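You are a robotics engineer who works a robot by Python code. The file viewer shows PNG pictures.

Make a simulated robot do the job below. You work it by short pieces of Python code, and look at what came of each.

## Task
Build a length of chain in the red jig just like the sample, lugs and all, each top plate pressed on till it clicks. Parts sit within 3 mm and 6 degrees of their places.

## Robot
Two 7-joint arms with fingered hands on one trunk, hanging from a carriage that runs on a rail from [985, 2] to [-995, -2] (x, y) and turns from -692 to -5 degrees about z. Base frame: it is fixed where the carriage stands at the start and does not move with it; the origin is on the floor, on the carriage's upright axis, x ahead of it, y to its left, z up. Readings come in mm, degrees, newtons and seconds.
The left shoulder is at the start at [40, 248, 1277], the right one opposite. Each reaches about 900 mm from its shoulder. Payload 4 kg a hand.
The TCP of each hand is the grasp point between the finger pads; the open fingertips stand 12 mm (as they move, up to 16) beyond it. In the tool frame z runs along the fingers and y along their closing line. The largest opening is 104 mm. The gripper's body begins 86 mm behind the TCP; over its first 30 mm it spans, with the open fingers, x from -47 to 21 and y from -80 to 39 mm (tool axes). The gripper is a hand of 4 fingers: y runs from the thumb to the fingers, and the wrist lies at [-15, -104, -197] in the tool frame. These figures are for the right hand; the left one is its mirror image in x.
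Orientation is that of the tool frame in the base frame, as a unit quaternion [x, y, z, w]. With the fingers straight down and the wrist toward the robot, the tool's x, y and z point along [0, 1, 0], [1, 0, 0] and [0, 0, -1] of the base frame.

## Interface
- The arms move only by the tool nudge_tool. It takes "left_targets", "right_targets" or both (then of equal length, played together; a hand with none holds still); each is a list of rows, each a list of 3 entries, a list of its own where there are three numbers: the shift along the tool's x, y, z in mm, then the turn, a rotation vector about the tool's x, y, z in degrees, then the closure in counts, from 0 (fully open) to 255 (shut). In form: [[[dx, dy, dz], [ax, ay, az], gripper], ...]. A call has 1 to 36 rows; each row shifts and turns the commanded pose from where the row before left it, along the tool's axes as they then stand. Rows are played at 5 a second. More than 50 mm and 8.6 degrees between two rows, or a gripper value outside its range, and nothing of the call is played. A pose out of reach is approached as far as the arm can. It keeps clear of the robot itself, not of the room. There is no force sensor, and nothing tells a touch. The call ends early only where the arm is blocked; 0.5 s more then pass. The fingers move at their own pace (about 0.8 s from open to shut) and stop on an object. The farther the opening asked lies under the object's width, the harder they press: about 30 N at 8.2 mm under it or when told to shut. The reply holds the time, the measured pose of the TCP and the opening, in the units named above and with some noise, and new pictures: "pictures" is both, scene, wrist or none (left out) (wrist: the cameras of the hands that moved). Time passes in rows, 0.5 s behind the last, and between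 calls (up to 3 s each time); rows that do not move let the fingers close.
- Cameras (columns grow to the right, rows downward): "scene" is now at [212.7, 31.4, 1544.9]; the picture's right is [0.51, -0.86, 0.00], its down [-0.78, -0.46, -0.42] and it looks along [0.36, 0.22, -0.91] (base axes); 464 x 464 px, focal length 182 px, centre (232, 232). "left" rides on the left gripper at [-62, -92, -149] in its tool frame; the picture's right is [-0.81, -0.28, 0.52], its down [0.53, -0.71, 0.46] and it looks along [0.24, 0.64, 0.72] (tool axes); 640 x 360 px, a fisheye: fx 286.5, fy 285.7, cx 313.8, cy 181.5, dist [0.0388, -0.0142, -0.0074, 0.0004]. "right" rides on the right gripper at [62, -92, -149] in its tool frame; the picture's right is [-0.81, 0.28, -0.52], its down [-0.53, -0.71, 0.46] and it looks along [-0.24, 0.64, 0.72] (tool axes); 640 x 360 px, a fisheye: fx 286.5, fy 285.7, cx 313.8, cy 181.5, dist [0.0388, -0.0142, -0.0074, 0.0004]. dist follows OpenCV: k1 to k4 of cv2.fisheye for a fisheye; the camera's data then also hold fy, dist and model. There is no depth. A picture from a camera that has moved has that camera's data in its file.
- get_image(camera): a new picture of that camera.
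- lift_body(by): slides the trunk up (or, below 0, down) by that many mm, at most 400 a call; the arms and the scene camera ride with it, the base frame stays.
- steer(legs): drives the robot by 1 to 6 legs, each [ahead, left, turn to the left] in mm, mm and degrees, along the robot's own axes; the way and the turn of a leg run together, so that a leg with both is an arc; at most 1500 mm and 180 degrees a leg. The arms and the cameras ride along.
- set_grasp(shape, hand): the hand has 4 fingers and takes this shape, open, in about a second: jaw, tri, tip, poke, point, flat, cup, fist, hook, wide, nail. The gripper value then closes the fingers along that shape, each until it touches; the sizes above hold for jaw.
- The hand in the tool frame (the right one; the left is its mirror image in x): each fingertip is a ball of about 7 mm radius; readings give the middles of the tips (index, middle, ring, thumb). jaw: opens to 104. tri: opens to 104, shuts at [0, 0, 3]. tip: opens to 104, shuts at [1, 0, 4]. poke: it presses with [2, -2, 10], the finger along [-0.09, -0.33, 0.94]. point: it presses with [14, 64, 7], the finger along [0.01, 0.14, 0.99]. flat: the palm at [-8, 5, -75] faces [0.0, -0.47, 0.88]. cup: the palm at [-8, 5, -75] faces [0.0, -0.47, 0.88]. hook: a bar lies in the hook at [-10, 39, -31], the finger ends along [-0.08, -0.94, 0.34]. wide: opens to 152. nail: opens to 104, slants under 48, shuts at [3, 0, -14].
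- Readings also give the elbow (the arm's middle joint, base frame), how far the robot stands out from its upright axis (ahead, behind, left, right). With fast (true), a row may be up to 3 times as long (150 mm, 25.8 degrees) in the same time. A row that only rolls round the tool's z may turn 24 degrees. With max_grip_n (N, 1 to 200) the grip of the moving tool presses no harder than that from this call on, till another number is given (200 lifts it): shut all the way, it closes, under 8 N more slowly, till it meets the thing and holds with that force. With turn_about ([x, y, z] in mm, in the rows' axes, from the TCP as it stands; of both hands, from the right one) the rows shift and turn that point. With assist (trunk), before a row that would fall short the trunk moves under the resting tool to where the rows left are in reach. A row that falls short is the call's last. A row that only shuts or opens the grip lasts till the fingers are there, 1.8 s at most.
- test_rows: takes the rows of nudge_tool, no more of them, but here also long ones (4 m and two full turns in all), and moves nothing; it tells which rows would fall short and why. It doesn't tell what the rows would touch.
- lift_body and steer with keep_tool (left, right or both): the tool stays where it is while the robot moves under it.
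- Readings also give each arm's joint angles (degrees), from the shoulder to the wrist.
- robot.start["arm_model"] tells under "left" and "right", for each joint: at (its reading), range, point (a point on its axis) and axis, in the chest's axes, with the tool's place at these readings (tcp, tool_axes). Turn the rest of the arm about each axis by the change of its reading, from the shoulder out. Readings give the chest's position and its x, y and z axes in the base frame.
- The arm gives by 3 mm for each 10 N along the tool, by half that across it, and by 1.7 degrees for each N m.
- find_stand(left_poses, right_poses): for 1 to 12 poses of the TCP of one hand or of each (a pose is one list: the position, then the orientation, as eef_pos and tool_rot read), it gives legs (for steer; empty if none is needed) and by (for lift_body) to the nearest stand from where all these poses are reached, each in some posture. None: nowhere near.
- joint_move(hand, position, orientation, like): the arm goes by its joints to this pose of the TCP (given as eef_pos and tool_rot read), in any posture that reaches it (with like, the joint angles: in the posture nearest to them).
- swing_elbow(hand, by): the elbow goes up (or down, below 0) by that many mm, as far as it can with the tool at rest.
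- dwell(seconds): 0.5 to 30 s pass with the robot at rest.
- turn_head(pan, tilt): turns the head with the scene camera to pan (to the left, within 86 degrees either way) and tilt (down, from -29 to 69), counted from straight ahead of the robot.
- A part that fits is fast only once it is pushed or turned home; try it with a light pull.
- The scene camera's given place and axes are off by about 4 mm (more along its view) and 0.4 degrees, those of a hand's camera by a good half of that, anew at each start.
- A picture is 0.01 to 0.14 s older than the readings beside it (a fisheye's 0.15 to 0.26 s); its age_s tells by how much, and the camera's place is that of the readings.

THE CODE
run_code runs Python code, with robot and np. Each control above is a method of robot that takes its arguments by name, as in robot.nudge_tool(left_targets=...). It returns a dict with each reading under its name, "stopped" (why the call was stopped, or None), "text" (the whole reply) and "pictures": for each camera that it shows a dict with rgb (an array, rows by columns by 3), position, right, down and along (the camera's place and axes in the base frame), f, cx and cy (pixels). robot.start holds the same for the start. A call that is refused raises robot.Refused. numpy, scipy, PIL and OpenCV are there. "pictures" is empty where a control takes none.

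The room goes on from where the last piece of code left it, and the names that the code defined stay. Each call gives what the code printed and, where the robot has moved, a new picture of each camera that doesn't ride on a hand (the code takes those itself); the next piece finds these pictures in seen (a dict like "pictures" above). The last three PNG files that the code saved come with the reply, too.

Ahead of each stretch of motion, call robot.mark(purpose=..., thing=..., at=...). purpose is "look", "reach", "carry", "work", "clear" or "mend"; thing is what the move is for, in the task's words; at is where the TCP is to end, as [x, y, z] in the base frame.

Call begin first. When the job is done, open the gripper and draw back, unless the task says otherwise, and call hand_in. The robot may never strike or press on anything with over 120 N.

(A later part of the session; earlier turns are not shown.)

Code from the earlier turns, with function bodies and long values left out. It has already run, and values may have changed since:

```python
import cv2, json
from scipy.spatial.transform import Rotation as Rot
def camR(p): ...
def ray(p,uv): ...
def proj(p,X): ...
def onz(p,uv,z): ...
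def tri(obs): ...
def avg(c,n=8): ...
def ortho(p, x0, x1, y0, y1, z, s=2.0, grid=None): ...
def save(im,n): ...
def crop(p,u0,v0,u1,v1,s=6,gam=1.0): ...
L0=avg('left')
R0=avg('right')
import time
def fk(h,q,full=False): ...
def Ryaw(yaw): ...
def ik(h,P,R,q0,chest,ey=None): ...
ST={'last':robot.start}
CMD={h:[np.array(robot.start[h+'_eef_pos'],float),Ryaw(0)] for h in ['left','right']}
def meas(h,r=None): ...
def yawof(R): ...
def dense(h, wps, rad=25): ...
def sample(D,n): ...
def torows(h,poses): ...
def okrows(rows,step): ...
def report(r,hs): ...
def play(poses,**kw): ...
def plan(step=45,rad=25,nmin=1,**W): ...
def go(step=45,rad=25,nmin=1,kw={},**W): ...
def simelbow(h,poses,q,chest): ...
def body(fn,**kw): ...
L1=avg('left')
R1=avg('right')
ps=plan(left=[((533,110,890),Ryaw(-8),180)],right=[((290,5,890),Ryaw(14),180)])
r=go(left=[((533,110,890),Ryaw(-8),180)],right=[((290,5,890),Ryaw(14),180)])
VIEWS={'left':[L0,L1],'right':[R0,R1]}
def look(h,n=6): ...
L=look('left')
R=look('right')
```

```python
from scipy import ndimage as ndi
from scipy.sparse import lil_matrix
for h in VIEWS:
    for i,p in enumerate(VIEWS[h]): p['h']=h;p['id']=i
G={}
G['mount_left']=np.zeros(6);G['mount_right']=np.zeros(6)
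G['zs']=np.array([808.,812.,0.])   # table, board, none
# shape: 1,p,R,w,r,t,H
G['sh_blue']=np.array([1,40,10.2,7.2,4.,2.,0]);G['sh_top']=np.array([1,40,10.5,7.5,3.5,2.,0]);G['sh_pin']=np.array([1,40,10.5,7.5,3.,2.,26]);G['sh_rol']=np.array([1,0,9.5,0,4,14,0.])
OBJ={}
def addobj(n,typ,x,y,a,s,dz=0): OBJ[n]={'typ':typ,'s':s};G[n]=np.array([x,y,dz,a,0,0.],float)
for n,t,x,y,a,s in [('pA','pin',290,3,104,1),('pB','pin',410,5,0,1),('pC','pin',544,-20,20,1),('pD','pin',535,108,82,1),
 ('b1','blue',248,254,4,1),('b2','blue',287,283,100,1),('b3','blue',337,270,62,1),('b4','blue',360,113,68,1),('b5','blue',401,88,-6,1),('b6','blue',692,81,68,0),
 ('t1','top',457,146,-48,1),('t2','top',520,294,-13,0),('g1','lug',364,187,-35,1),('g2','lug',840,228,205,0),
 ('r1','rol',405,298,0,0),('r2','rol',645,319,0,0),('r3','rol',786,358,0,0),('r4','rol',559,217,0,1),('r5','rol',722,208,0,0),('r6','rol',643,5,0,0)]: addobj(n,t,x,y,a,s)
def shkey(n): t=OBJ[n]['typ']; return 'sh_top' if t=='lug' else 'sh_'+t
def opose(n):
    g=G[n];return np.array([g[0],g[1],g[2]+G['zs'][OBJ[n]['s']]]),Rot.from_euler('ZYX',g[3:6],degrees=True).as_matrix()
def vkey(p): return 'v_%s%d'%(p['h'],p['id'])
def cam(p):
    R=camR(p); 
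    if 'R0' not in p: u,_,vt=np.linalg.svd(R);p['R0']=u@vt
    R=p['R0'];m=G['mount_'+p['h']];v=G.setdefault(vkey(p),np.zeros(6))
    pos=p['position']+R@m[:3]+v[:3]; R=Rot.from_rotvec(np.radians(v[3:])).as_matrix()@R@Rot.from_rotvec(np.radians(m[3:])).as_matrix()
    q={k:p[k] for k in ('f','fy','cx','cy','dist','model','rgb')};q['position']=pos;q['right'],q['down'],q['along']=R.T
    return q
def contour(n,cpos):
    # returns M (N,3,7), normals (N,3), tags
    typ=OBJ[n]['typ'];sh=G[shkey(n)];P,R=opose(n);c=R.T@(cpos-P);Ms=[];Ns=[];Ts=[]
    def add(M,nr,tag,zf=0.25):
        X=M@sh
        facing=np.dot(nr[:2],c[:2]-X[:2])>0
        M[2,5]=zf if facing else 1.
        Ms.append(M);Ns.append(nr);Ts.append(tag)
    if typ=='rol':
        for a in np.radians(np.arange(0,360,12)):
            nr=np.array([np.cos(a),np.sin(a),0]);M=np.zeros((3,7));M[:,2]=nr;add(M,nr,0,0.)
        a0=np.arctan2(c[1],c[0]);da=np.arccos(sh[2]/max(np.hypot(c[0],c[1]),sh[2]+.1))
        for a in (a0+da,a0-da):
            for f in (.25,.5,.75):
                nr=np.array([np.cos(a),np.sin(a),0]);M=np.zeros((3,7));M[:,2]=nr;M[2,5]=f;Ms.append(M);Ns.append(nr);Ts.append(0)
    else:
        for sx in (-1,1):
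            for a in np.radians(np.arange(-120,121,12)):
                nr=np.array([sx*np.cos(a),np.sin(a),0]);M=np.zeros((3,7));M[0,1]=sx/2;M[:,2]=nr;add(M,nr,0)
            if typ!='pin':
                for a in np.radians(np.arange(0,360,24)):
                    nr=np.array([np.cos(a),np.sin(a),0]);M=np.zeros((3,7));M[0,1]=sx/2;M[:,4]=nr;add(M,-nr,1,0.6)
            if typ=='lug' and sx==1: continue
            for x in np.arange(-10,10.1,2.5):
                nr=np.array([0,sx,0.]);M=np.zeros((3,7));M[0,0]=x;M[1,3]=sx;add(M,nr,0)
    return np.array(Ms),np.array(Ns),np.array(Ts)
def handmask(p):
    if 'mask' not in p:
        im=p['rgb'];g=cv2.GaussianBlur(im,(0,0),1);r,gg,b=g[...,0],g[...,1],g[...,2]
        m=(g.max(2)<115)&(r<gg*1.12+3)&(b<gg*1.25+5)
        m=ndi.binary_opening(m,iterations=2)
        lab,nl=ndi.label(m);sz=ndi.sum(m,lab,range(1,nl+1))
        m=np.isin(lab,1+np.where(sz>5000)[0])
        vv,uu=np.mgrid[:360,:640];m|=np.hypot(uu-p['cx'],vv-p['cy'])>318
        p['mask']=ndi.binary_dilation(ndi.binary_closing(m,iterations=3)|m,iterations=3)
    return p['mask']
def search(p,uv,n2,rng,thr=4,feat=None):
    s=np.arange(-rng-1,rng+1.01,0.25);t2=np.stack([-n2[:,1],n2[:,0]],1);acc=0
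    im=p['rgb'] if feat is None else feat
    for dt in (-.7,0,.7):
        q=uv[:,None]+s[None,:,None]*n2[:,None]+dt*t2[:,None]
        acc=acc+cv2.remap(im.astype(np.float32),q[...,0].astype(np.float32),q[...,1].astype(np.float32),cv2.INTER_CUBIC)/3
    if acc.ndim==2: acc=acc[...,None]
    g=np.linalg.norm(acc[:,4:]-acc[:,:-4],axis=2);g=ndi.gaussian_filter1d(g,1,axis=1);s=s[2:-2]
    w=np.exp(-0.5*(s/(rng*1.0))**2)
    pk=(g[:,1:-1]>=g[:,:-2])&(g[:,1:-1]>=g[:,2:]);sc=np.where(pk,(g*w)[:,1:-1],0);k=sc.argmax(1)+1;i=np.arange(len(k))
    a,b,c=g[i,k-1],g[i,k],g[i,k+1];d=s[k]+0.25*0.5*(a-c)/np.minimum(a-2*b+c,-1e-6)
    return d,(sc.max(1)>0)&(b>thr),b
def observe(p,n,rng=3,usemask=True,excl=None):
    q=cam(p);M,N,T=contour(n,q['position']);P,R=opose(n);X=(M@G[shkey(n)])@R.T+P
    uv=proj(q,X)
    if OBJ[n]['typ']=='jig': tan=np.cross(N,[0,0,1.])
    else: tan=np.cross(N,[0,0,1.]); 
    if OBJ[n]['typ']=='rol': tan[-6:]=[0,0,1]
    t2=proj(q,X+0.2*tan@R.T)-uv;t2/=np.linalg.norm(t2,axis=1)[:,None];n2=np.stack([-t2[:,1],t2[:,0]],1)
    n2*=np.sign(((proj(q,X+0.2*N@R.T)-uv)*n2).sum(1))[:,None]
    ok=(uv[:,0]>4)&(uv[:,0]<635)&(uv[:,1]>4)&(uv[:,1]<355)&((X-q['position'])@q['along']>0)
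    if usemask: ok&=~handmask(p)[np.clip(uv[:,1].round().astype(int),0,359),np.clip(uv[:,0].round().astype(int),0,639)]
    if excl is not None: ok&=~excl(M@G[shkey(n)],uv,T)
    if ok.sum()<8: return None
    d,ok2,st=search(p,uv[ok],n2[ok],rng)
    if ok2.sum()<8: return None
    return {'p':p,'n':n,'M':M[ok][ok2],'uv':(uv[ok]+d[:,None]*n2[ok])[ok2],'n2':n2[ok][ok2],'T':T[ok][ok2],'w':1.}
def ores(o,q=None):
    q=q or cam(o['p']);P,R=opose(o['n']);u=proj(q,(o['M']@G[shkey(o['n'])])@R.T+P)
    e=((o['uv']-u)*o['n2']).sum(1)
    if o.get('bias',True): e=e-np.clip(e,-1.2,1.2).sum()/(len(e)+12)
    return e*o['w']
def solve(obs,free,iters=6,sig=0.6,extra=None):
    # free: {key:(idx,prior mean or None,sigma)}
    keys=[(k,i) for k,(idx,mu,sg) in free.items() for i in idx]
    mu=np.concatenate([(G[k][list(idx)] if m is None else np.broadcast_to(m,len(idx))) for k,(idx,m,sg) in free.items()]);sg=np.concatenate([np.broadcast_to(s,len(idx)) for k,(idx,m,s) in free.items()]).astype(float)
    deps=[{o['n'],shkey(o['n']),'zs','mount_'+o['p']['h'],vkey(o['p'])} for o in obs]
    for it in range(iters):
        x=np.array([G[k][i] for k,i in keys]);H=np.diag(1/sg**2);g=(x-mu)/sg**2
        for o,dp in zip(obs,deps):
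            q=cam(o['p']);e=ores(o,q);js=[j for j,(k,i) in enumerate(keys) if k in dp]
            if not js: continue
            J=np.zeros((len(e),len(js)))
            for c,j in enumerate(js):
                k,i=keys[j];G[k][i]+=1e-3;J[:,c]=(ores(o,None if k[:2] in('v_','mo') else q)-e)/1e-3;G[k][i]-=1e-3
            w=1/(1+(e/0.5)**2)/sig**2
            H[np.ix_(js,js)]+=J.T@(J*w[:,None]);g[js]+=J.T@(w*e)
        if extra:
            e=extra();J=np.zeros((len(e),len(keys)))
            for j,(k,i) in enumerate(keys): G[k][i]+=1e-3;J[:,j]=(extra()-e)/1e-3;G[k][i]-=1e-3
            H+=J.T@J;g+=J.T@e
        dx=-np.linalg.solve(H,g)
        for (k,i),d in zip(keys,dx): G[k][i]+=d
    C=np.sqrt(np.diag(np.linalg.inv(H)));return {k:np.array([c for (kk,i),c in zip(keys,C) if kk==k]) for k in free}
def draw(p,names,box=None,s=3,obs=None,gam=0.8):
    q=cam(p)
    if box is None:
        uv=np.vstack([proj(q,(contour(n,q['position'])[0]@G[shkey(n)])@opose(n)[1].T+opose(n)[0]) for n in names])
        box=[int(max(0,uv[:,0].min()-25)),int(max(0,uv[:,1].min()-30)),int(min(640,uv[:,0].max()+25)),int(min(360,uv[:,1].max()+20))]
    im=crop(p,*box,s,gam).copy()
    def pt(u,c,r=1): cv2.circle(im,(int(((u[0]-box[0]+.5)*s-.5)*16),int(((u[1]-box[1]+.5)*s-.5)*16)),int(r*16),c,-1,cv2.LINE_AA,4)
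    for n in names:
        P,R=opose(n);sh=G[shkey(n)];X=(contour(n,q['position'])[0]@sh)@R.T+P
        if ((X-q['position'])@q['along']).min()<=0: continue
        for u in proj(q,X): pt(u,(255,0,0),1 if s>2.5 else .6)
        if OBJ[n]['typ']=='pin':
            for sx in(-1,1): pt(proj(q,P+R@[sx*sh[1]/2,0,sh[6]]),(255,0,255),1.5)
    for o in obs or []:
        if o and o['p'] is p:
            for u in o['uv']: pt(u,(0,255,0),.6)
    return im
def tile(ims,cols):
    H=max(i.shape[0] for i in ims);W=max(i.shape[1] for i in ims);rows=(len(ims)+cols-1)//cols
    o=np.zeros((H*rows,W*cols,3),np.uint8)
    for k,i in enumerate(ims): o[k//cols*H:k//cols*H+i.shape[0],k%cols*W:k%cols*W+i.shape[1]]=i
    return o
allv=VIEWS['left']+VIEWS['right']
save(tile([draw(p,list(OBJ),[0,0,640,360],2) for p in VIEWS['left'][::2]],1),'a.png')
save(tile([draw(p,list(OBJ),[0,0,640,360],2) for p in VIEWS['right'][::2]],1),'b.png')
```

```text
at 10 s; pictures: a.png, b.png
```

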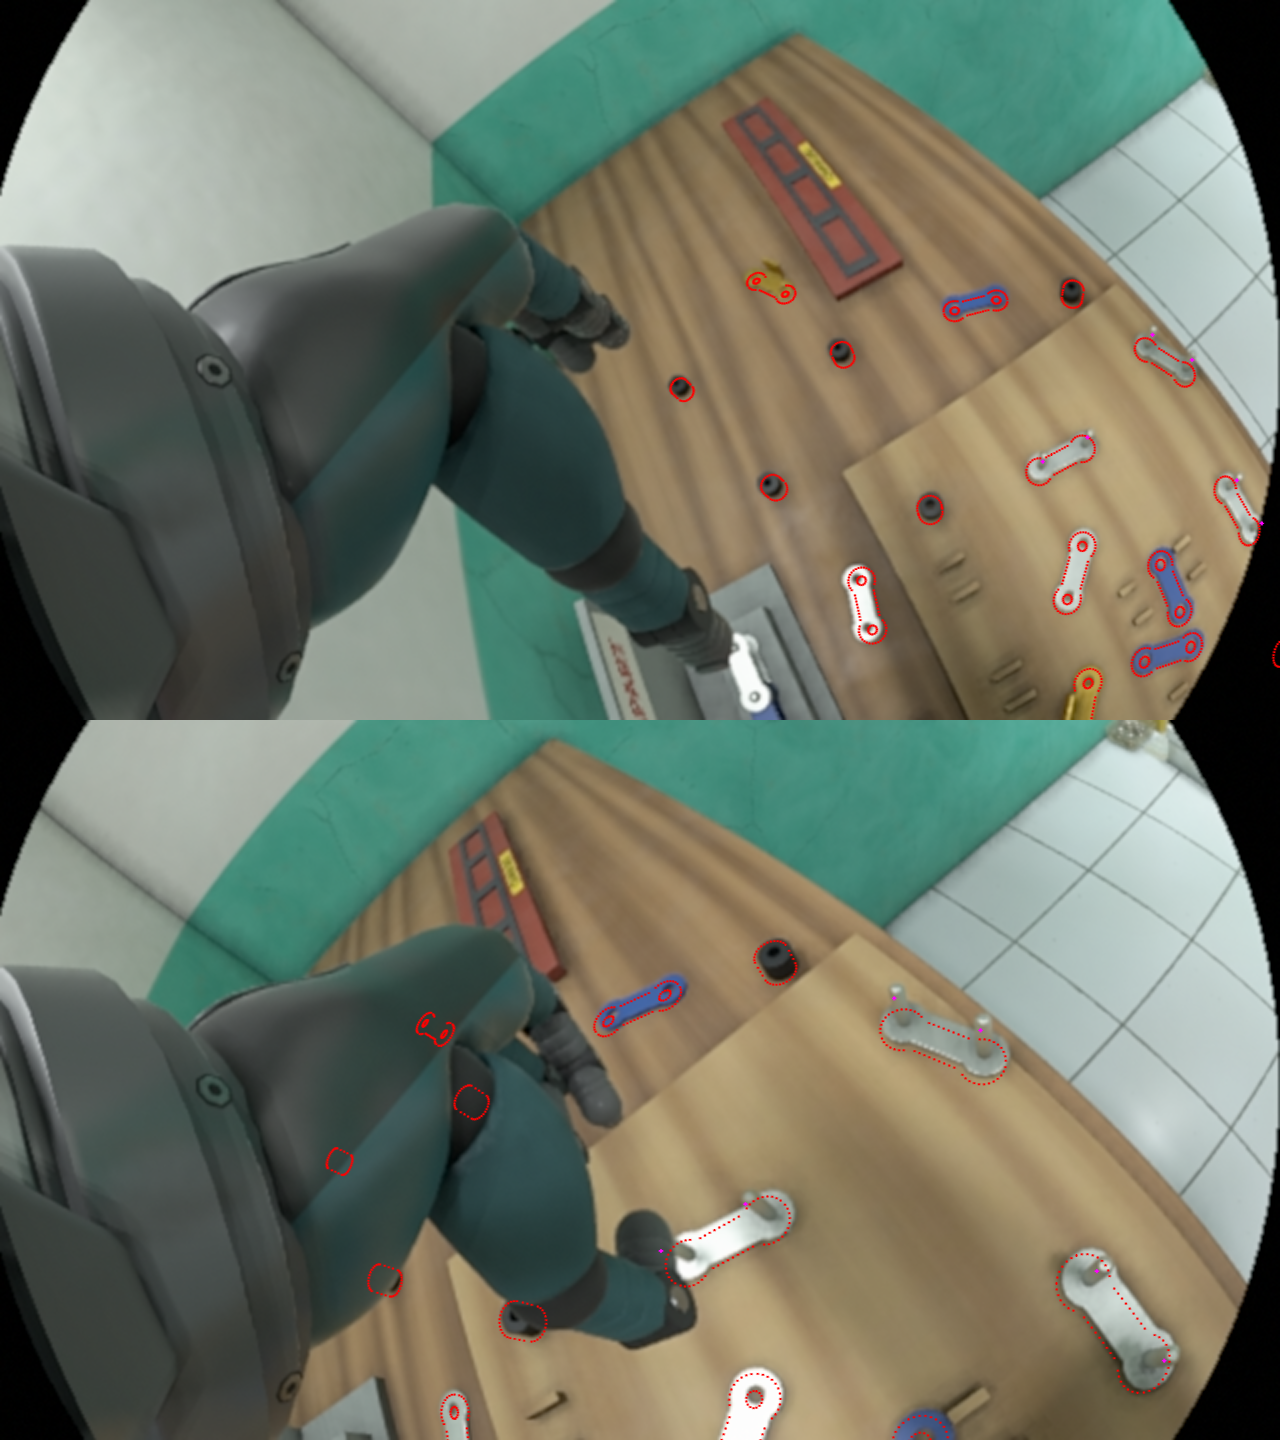

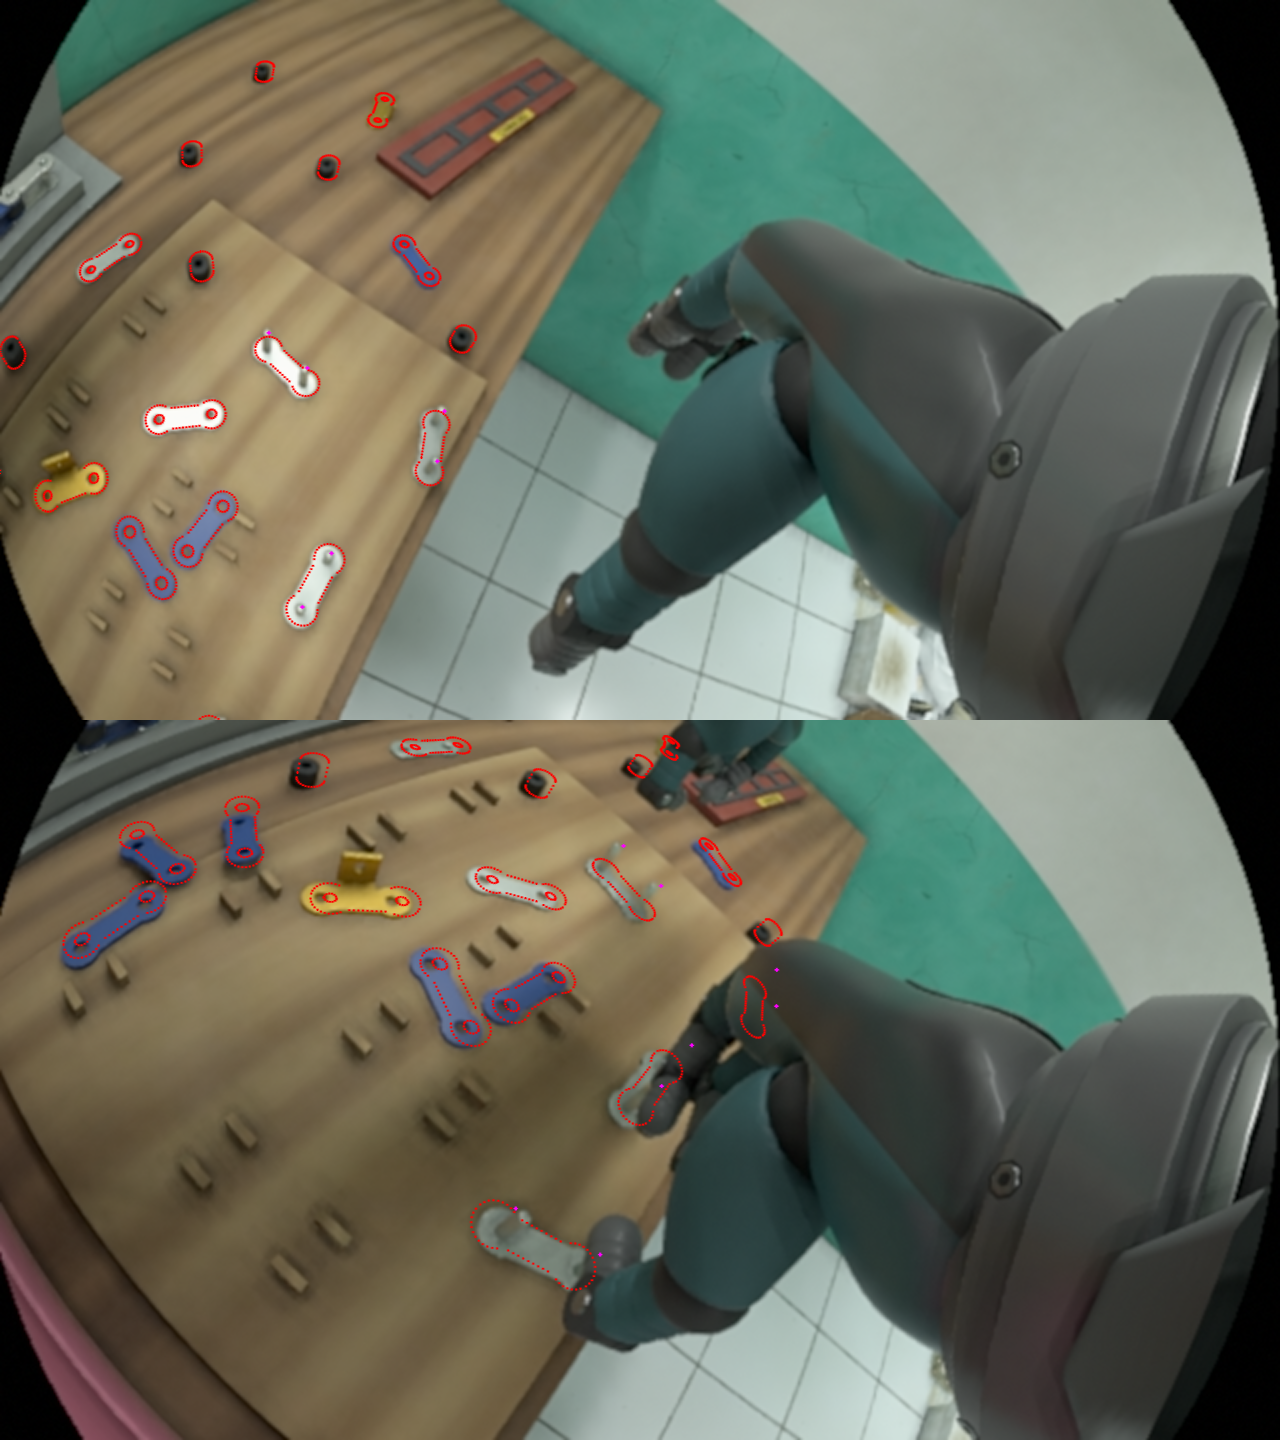

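```python
def fullfree(views,names,shape=True):
    F={}
    for p in views: cam(p);F[vkey(p)]=(range(6),0,[.6,.6,.6,.1,.1,.1])
    for h in('left','right'): F['mount_'+h]=(range(6),0,[2,2,2.5,.25,.25,.25])
    F['zs']=([0,1],None,5)
    for n in names:
        F[n]=([0,1],None,20) if OBJ[n]['typ']=='rol' else ([0,1,2,3,4,5],None,20) if n in('b1','b2','b3') else ([0,1,3],None,20)
    if shape:
        F['sh_blue']=([1,2,3,4],None,1);F['sh_top']=([1,2,3,4],None,1);F['sh_pin']=([1,2,3],None,1);F['sh_rol']=([2,5],None,1)
    return F
def samepitch(): return np.array([G['sh_blue'][1]-G['sh_top'][1],G['sh_blue'][1]-G['sh_pin'][1]])/0.02
G['b2'][[1,2,4]]=[282,0,5];G['b3'][[1,2,4]]=[268,0,5]
t0=time.time()
for it,rng in enumerate([6,6,5,4,3,2,2]):
    obs=[observe(p,n,rng) for p in allv for n in OBJ if not(p is VIEWS['right'][2] and n in('g2','r3','r2','pB','pC','r5'))];obs=[o for o in obs if o]
    F=fullfree(allv,list(OBJ),it>2)
    if it<2:
        for n in('b1','b2','b3'):F[n]=([0,1,3],None,20)
    sd=solve(obs,F,2,extra=samepitch)
    print(it,len(obs),np.median(np.abs(np.concatenate([ores(o) for o in obs]))),time.time()-t0)
for k in G: print(k,G[k],sd.get(k))
save(tile([draw(p,list(OBJ),[0,0,640,360],2) for p in VIEWS['left'][::2]],1),'a.png')
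save(tile([draw(p,list(OBJ),[0,0,640,360],2) for p in VIEWS['right'][::2]],1),'b.png')
```

```text
0 84 0.5451031209009047 0.549175500869751
1 84 0.3319172354668263 0.9197959899902344
2 83 0.25716841431934534 1.2849631309509277
3 83 0.14300532945453714 1.6699130535125732
4 83 0.12302878781314369 2.0503125190734863
5 83 0.12115204439941557 2.4243357181549072
6 83 0.12167602205296663 2.8022162914276123
mount_left [-0.27  1.92  1.98 -0.28  0.11 -0.16] [1.38 1.36 1.57 0.1  0.1  0.1 ]
mount_right [ 2.9   1.13 -1.48 -0.1   0.2   0.01] [1.29 1.31 1.54 0.1  0.09 0.11]
zs [800.4  810.05   0.  ] [1.62 1.6 ]
sh_blue [ 1.   40.09 10.89  8.66  3.72  2.    0.  ] [0.1  0.13 0.14 0.14]
sh_top [ 1.   40.08 10.24  8.07  3.84  2.    0.  ] [0.1  0.16 0.17 0.15]
sh_pin [ 1.   40.09 10.5   8.1   3.    2.   26.  ] [0.1  0.15 0.15]
sh_rol [ 1.    0.    9.62  0.    4.   12.13  0.  ] [0.15 0.23]
pA [290.   3.   0. 104.   0.   0.] [20. 20. 20.]
pB [408.46   3.09   0.     0.04   0.     0.  ] [1.4  1.32 0.24]
pC [545.14 -21.76   0.    20.83   0.     0.  ] [1.47 1.44 0.29]
pD [535.03 106.79   0.    80.08   0.     0.  ] [1.49 1.43 0.26]
b1 [246.48 246.97   1.3    5.62   0.98  -4.06] [1.7  2.95 2.92 1.72 1.86 1.28]
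b2 [289.6  284.49  -7.35  97.94  11.38   4.74] [2.68 5.21 4.96 0.88 0.92 1.36]
b3 [336.05 264.18  -0.5   62.01  16.69  -5.13] [1.54 1.43 0.38 0.42 0.3  1.34]
b4 [359.42 112.34   0.    68.55   0.     0.  ] [1.42 1.31 0.23]
b5 [400.21  87.05   0.    -5.79   0.     0.  ] [1.42 1.32 0.23]
b6 [696.45  79.05   0.    67.74   0.     0.  ] [1.63 1.62 0.29]
t1 [456.61 145.62   0.   -47.74   0.     0.  ] [1.47 1.37 0.23]
t2 [521.89 299.25   0.   -13.08   0.     0.  ] [1.63 1.51 0.27]
g1 [363.1  187.41   0.   -35.38   0.     0.  ] [1.47 1.35 0.26]
g2 [848.48 230.07   0.   204.5    0.     0.  ] [1.93 1.87 0.41]
r1 [407.59 302.7    0.     0.     0.     0.  ] [1.59 1.46]
r2 [649.37 324.33   0.     0.     0.     0.  ] [1.76 1.65]
r3 [792.39 362.96   0.     0.     0.     0.  ] [1.97 1.87]
r4 [558.89 216.98   0.     0.     0.     0.  ] [1.58 1.49]
r5 [728.69 210.46   0.     0.     0.     0.  ] [1.75 1.69]
r6 [647.73   3.42   0.     0.     0.     0.  ] [1.56 1.56]
v_left0 [-0.09  0.06 -0.22  0.09  0.02 -0.03] [0.46 0.47 0.41 0.07 0.07 0.06]
v_left2 [-0.34  0.29  0.02 -0.15  0.03  0.05] [0.49 0.49 0.51 0.07 0.07 0.06]
v_right0 [ 0.3   0.33  0.07  0.1  -0.02 -0.07] [0.43 0.45 0.42 0.07 0.06 0.06]
v_right2 [ 0.27 -0.24 -0.26 -0.16 -0.08  0.01] [0.5  0.49 0.48 0.07 0.07 0.06]
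v_left1 [ 0.42 -0.16  0.05  0.05  0.    0.02] [0.48 0.5  0.45 0.07 0.07 0.06]
v_right1 [-0.56 -0.27  0.34  0.04  0.05  0.03] [0.46 0.46 0.44 0.07 0.06 0.06]
at 10 s; pictures: a.png, b.png
```

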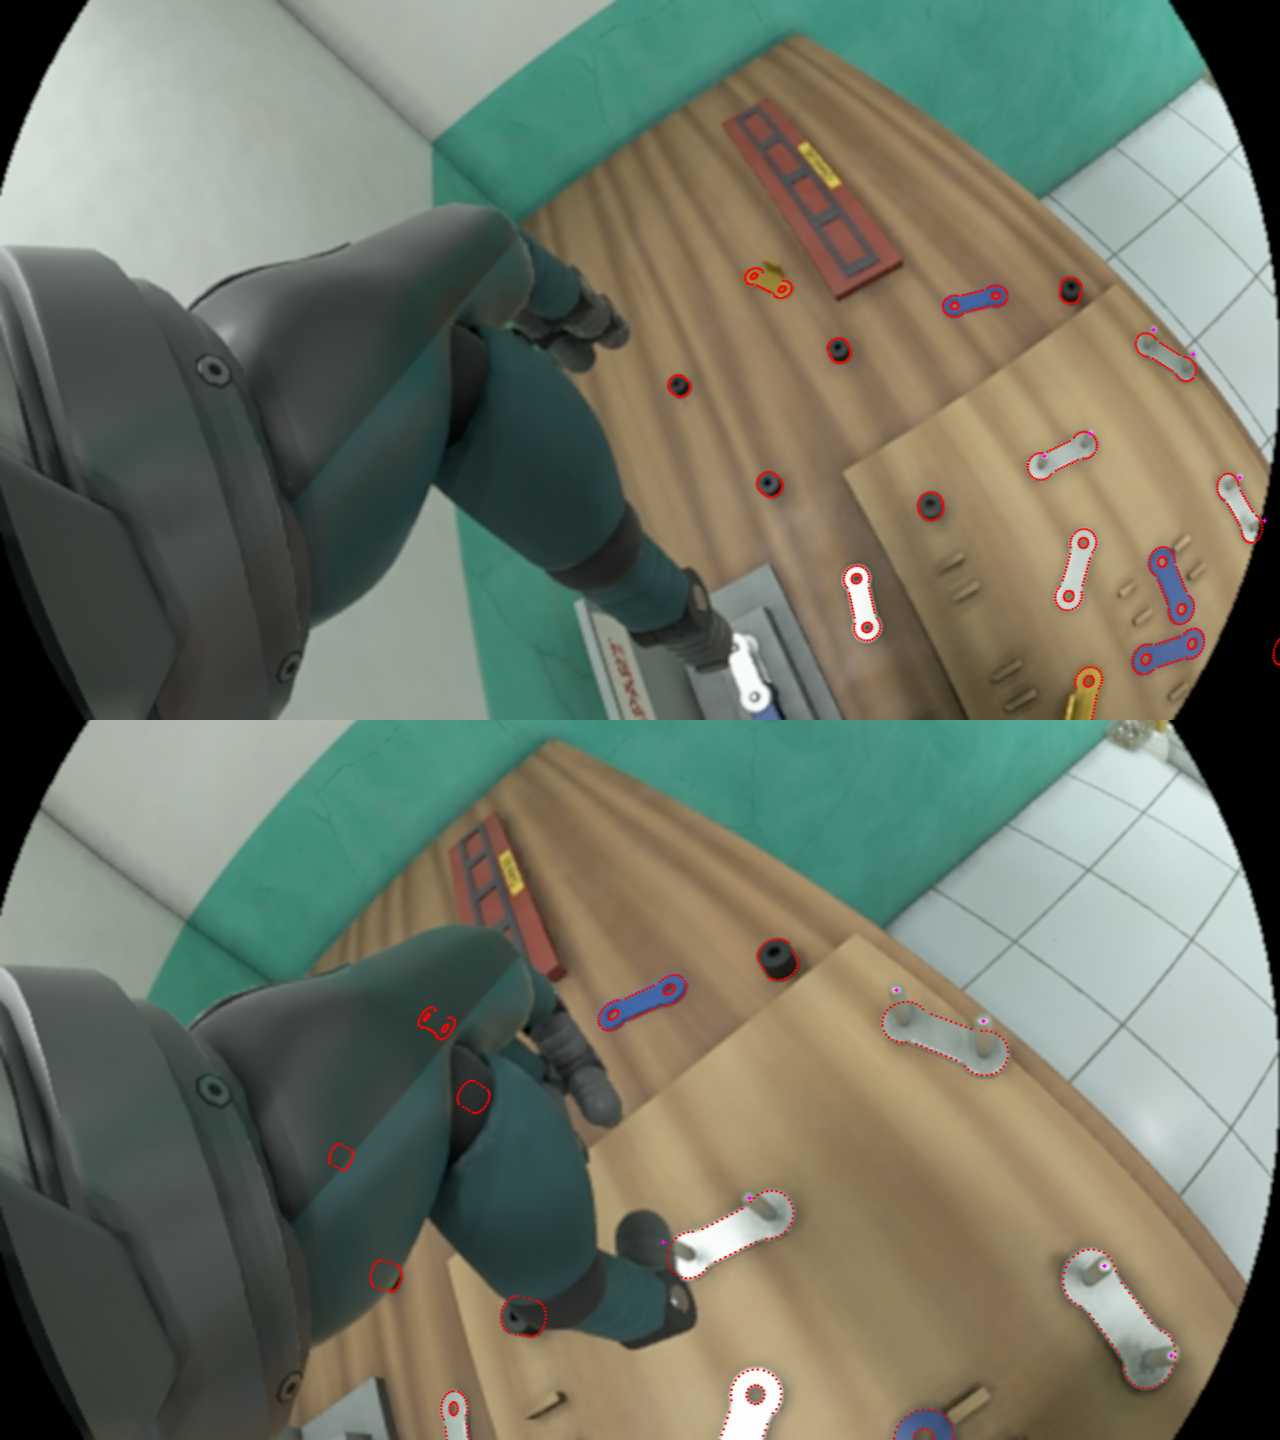

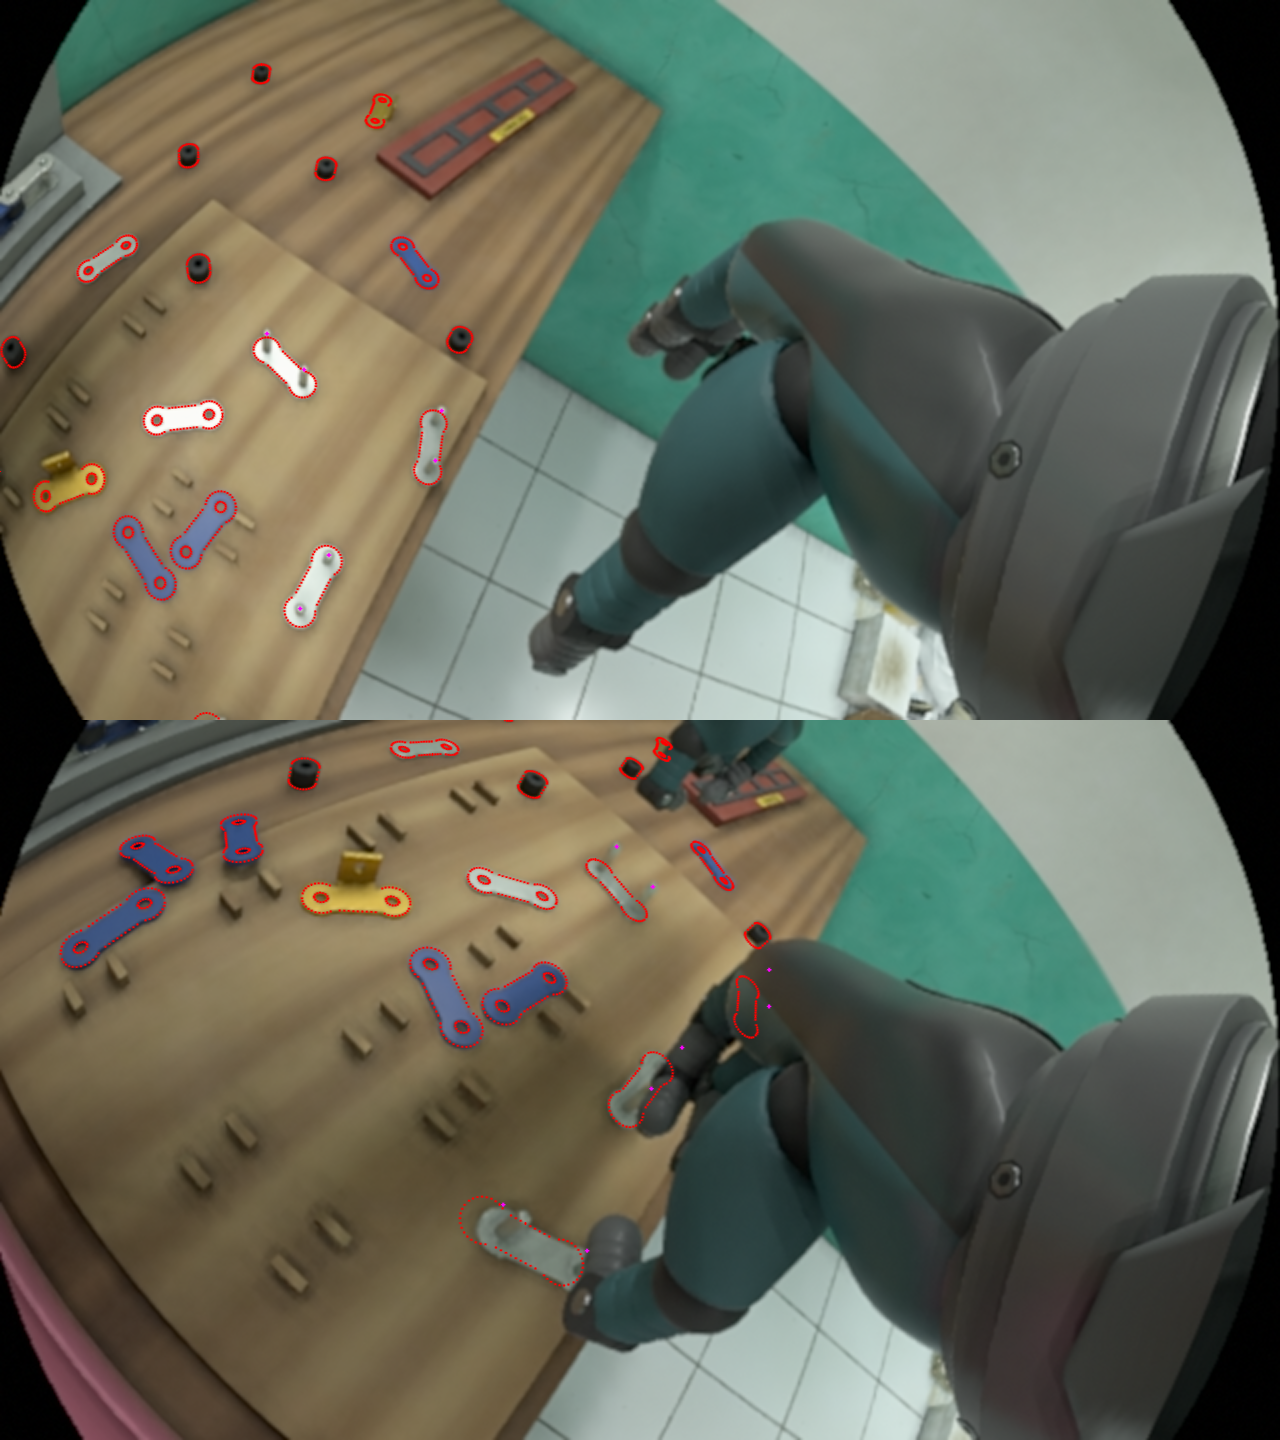

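```python
def handmask(p):
    if 'mask' not in p:
        im=p['rgb'];g=cv2.GaussianBlur(im,(0,0),1);r,gg,b=g[...,0],g[...,1],g[...,2]
        m=(g.max(2)<p.get('mthr',100))&(r<b*1.2+3)&(b<gg*1.25+5)
        vv,uu=np.mgrid[:360,:640]
        u2=uu if p['h']=='right' else 627.6-uu
        m&=(u2>262)&(vv>95)
        m=ndi.binary_opening(m,iterations=2)
        core=np.zeros((360,640),np.uint8);poly=np.array([[640,140],[560,142],[460,138],[395,115],[370,130],[368,165],[345,215],[337,265],[355,295],[410,265],[480,315],[500,360],[640,360]],float)
        if p['h']=='left': poly[:,0]=np.maximum(627.6-poly[:,0]+0,0)
        cv2.fillPoly(core,[poly.astype(np.int32)],1);m|=core>0
        lab,nl=ndi.label(m);m=lab==lab[250,450 if p['h']=='right' else 180]
        m=ndi.binary_fill_holes(ndi.binary_closing(m,iterations=2)|m)
        m|=np.hypot(uu-p['cx'],vv-p['cy'])>318
        p['mask']=ndi.binary_dilation(m,iterations=3)
    return p['mask']
for p in allv: p.pop('mask',None)
G['sh_pin'][1]=G['sh_top'][1]=G['sh_blue'][1]=40.
G['pA'][:2]=[291,-2]
R=VIEWS['right'][2]
for rng in(6,4,3,2):
    o=observe(R,'pA',rng);solve([o],{'pA':([0,1,3],None,10)},2)
print(G['pA'])
im=crop(R,0,0,640,360,2).copy();m=cv2.resize(handmask(R).astype(np.uint8),None,fx=2,fy=2)>0;im[m]=im[m]//2+np.array([100,0,0],np.uint8)
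save(im,'b.png')
# nominal mounts
NOM={}
for h in VIEWS:
    sx=1 if h=='right' else -1
    Rm=np.array([[-0.81,0.28*sx,-0.52*sx],[-0.53*sx,-0.71,0.46],[-0.24*sx,0.64,0.72]]).T;u,_,vt=np.linalg.svd(Rm);NOM[h]=[np.array([62.*sx,-92,-149]),u@vt]
    for p in VIEWS[h]:
        q=cam(p);Rt=camR(q)@NOM[h][1].T; print(h,p['id'],q['position']-Rt@NOM[h][0],np.degrees(Rot.from_matrix(Rt@Ryaw(yawof(Rt)).T).as_rotvec()),yawof(Rt))
def tipdraw(p,s=6):
    h=p['h'];P,Rt=p['meas'];box=[250,150,370,320];im=crop(p,*box,s,.6).copy();q=cam(p)
    for t in np.array(p['rd'][h+'_fingertips'])[[0,1,3]]:
        X=P+Rt@t;u=proj(q,X);rr=7/np.linalg.norm(X-q['position'])*286
        cv2.circle(im,(int((u[0]-box[0]+.5)*s),int((u[1]-box[1]+.5)*s)),int(rr*s),(255,255,0),1)
    return im
save(np.hstack([tipdraw(VIEWS['left'][2]),tipdraw(R)]),'c.png')
save(draw(R,['pA'],s=8,obs=[o]),'a.png')
```

```text
[292.    -6.14   0.   105.25   0.     0.  ]
left 0 [ 541.15  313.09 1117.83] [-0.02  0.41  0.  ] 0.3522243126699883
left 1 [ 540.41  312.84 1187.55] [-0.04  0.31  0.  ] 0.3621857944070951
left 2 [531.33 111.33 889.04] [ 0.08  0.34 -0.  ] -7.520999481806609
right 0 [ 452.05  -70.27 1075.27] [-0.15  0.08  0.  ] -0.2544647034601418
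right 1 [ 451.69  -70.09 1145.55] [-0.19  0.04  0.  ] -0.2617433926699029
right 2 [288.19  -0.44 894.2 ] [-0.6   0.12  0.  ] 13.39689111592154
at 10 s; pictures: b.png, c.png, a.png
```

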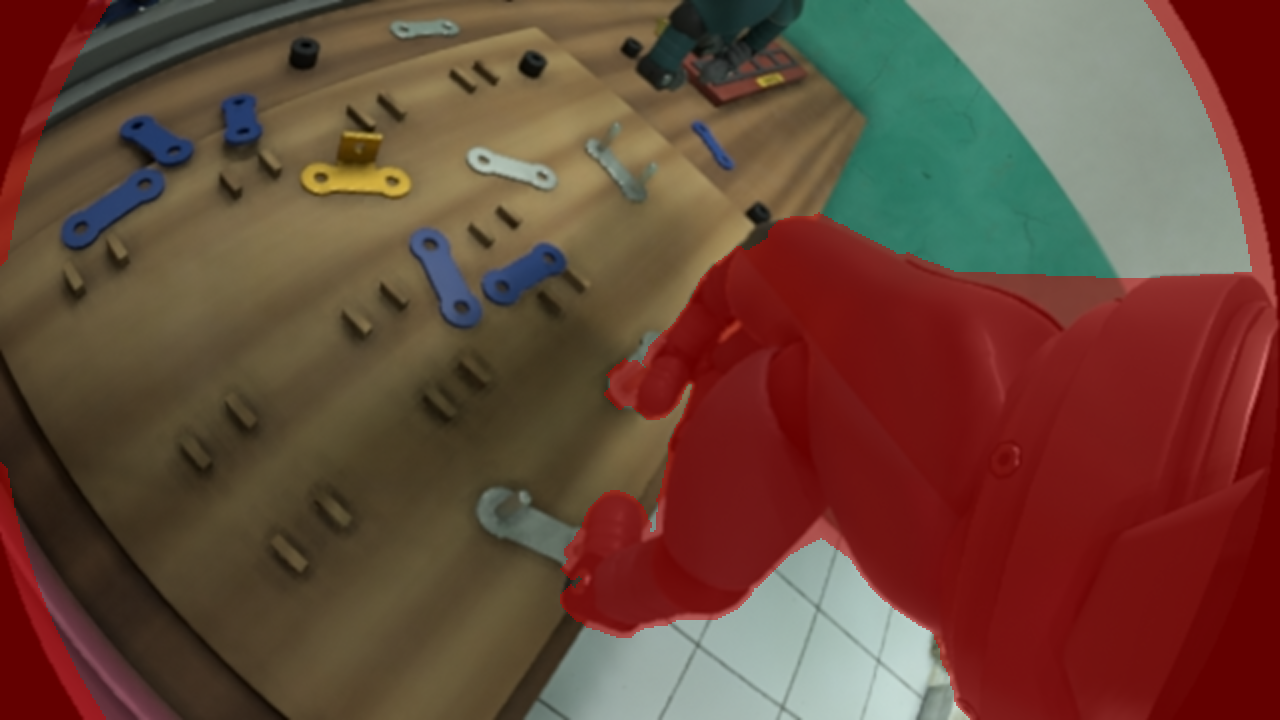

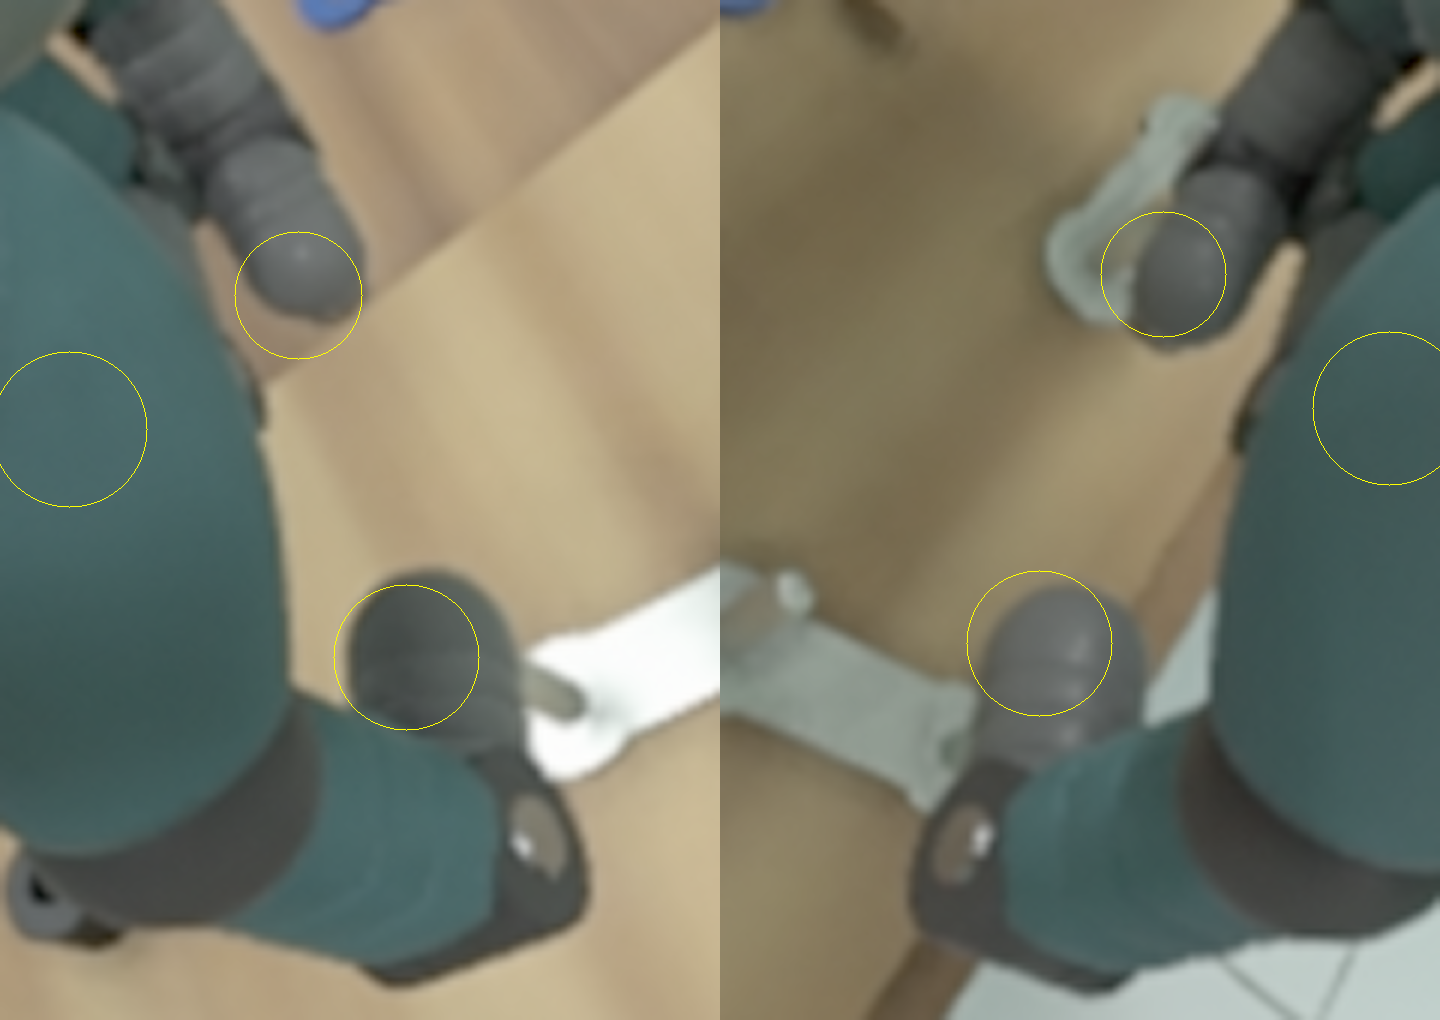

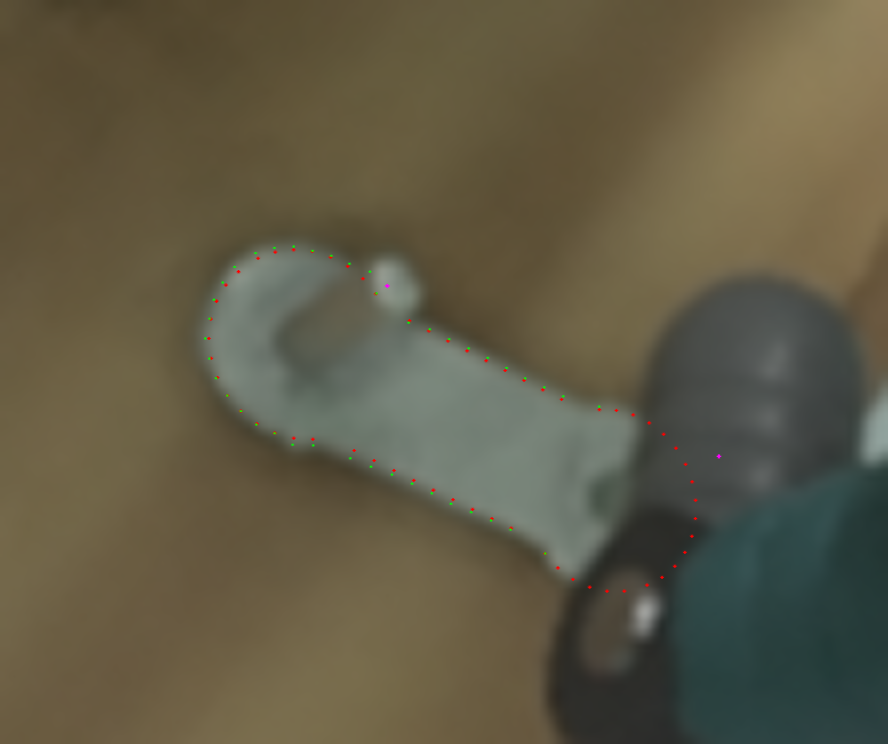

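```python
def updnom():
    for h in VIEWS:
        ps=[];rs=[]
        for p in VIEWS[h]:
            if 'meas' not in p: continue
            P,Rt=p['meas'];cam(p);ps.append(Rt.T@(p['position']-P));rs.append(Rt.T@p['R0'])
        sx=1 if h=='right' else -1
        NOM[h]=[(np.sum(ps,0)+5*np.array([62.*sx,-92,-149]))/(len(ps)+5),Rot.from_matrix(rs).mean().as_matrix()]
for h in VIEWS:
    VIEWS[h][0]['meas']=meas(h,robot.start)
VIEWS['left'][1]['meas']=(np.array([541.3,310.4,1188.7]),Rot.from_quat([0.707,0.707,-0.001,0]).as_matrix())
VIEWS['right'][1]['meas']=(np.array([454.6,-66.3,1142.4]),Rot.from_quat([0.707,0.708,-0.001,-0.001]).as_matrix())
updnom()
def toolof(p):
    h=p['h'];cam(p);v=G[vkey(p)];R=Rot.from_rotvec(np.radians(v[3:])).as_matrix()@p['R0']@NOM[h][1].T
    return p['position']+v[:3]-R@NOM[h][0],R
def tcam(h,p=None):
    p=p or VIEWS[h][-1];m=G['mount_'+h];q={k:p[k] for k in ('f','fy','cx','cy','dist','model','rgb')}
    q['position']=NOM[h][0]+NOM[h][1]@m[:3];q['right'],q['down'],q['along']=(NOM[h][1]@Rot.from_rotvec(np.radians(m[3:])).as_matrix()).T;return q
TIPOBS=[('left',[-2.1,22.1,-14.0],(305,258)),('left',[-1.6,-23.2,-15.2],(432,650)),('right',[2.2,23.3,-13.6],(472,290)),('right',[2.4,-24.2,-14.6],(348,665))]
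TIPOBS=[(h,np.array(t),np.array(u)/6+[249.5,149.5]) for h,t,u in TIPOBS]
TIPSIG=2.
def tipres(): return np.concatenate([(proj(tcam(h),t)-u)/TIPSIG for h,t,u in TIPOBS])
print(tipres()*2)
for rng in (2,2):
    obs=[observe(p,n,rng) for p in allv for n in OBJ if not(p is VIEWS['right'][2] and n in('g2','r3','r2','pB','pC','r5'))];obs=[o for o in obs if o]
    F=fullfree(allv,list(OBJ))
    for k in('sh_blue','sh_top','sh_pin'):F[k]=(F[k][0][1:],None,1)
    sd=solve(obs,F,3,extra=tipres)
print(tipres()*2)
for k in G: print(k,G[k],sd.get(k))
for h in VIEWS:
    for p in VIEWS[h]: print(h,toolof(p)[0],p['meas'][0])
```

```text
[-1.58  3.81 -4.64 -0.81 -4.73 -1.6  -4.68 -2.36]
[ 0.63  1.96 -1.93 -2.42 -1.57  0.11 -1.09 -0.15]
mount_left [-1.62  3.13  3.21 -0.3   0.07 -0.16] [0.68 0.65 1.27 0.1  0.09 0.1 ]
mount_right [ 1.1   0.16 -0.74 -0.06  0.13  0.05] [0.69 0.67 1.27 0.09 0.09 0.1 ]
zs [800.16 809.48   0.  ] [1.23 1.21]
sh_blue [ 1.   40.   10.93  8.7   3.67  2.    0.  ] [0.13 0.14 0.14]
sh_top [ 1.   40.   10.24  8.06  3.84  2.    0.  ] [0.16 0.17 0.15]
sh_pin [ 1.   40.   10.52  8.12  3.    2.   26.  ] [0.14 0.15]
sh_rol [ 1.    0.    9.61  0.    4.   12.28  0.  ] [0.15 0.22]
pA [292.41  -3.83   0.   105.24   0.     0.  ] [0.91 0.74 0.52]
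pB [408.94   5.45   0.     0.06   0.     0.  ] [0.91 0.66 0.23]
pC [545.52 -19.3    0.    20.86   0.     0.  ] [0.96 0.72 0.28]
pD [535.36 109.13   0.    80.11   0.     0.  ] [0.93 0.7  0.25]
b1 [246.87 248.72   1.92   5.66   1.01  -4.06] [1.23 2.72 2.91 1.71 1.85 1.27]
b2 [290.25 287.04  -7.48  98.07  11.13   4.7 ] [2.42 5.15 4.99 0.88 0.93 1.37]
b3 [336.42 266.21  -0.17  62.06  16.56  -5.14] [0.98 0.79 0.38 0.41 0.3  1.34]
b4 [359.85 114.58   0.    68.58   0.     0.  ] [0.89 0.66 0.22]
b5 [400.59  89.29   0.    -5.75   0.     0.  ] [0.89 0.65 0.23]
b6 [696.46  81.53   0.    67.73   0.     0.  ] [1.04 0.87 0.28]
t1 [456.98 147.9    0.   -47.72   0.     0.  ] [0.91 0.66 0.22]
t2 [522.1  301.41   0.   -13.07   0.     0.  ] [1.02 0.75 0.26]
g1 [363.55 189.65   0.   -35.43   0.     0.  ] [0.92 0.68 0.25]
g2 [848.33 232.44   0.   204.5    0.     0.  ] [1.26 1.1  0.41]
r1 [407.89 304.73   0.     0.     0.     0.  ] [1.01 0.76]
r2 [649.4 326.5   0.    0.    0.    0. ] [1.12 0.88]
r3 [792.25 365.16   0.     0.     0.     0.  ] [1.29 1.09]
r4 [559.17 219.24   0.     0.     0.     0.  ] [0.99 0.74]
r5 [728.62 212.79   0.     0.     0.     0.  ] [1.11 0.92]
r6 [647.83   6.02   0.     0.     0.     0.  ] [1.01 0.82]
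v_left0 [-0.06  0.03 -0.27  0.07  0.03 -0.04] [0.46 0.46 0.4  0.07 0.07 0.06]
v_left2 [-0.59  0.44  0.05 -0.14  0.02  0.06] [0.47 0.45 0.45 0.07 0.07 0.06]
v_right0 [ 0.17  0.44  0.1   0.08 -0.02 -0.06] [0.42 0.44 0.41 0.06 0.06 0.06]
v_right2 [ 0.66 -0.37 -0.16 -0.13 -0.09 -0.01] [0.46 0.46 0.46 0.07 0.07 0.06]
v_left1 [ 0.47 -0.22 -0.06  0.04  0.01  0.01] [0.48 0.49 0.42 0.07 0.07 0.06]
v_right1 [-0.64 -0.32  0.35  0.02  0.06  0.04] [0.45 0.46 0.42 0.07 0.06 0.06]
left [ 542.28  310.7  1119.66] [ 542.8  310.  1119.5]
left [ 541.55  310.42 1189.31] [ 541.3  310.4 1188.7]
left [531.88 109.08 890.99] [532.1 110.  888.8]
right [ 453.6   -66.42 1072.67] [ 454.   -66.1 1071.9]
right [ 453.28  -66.38 1142.92] [ 454.6  -66.3 1142.4]
right [289.33   3.55 891.64] [289.7   4.  891.3]
at 10 s; pictures: none, as the robot has not moved
```

```python
SX={'left':-1,'right':1}
def pickpose(h,n,yaw_near,z,dx=0,dy=0):
    a=G[n][3]+90; a=a+180*round((yaw_near-a)/180)
    if OBJ[n]['typ']=='rol': a=yaw_near
    R=Ryaw(a);P=np.array([G[n][0],G[n][1],z])-R@np.array([SX[h]*2.5+dx,-0.5+dy,0]);return P,R
pl=pickpose('left','pD',0,813);pr=pickpose('right','pA',0,813)
robot.mark(purpose='reach',thing='pin plates',at=[float(x) for x in pl[0]])
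r=go(step=25,left=[(pl[0]+[0,0,30],pl[1],192),(*pl,197)],right=[(pr[0]+[0,0,30],pr[1],192),(*pr,197)])
print(r['left_fingertips'],r['right_fingertips'])
L=look('left');R=look('right')
save(np.hstack([draw(L,['pD'],[250,120,400,320],5,gam=.7),draw(R,['pA'],[230,120,380,320],5,gam=.7)]),'a.png')
save(tile([crop(L,0,0,640,360,2),crop(R,0,0,640,360,2)],1),'b.png')
```

```text
left t 11.6 pos [535.4 111.7 812.8] err [-0.88  0.19 -0.2 ] yaw -10.0 rerr [ 0.09  0.07 -0.09] gap 24.3 elb [132.7, 314.0, 1039.6] q [11.5, 14.9, -32.7, 87.6, 3.5, -55.6, 25.5]
right t 11.6 pos [291.   -4.5 813.9] err [-2.55  1.61  0.9 ] yaw 15.3 rerr [-0.34  0.12  0.04] gap 23.7 elb [18.6, -354.6, 1038.6] q [-6.4, 23.4, -58.4, 113.7, -21.9, -65.8, 51.9]
[[-1.6, 19.5, -14.5], [8.7, -3.8, -46.4], [24.7, -6.6, -54.6], [-1.8, -19.7, -15.6]] [[3.8, 19.3, -13.5], [-8.8, -3.7, -46.8], [-24.1, -7.1, -54.3], [1.8, -20.1, -15.2]]
at 12 s; pictures: scene, a.png, b.png
```

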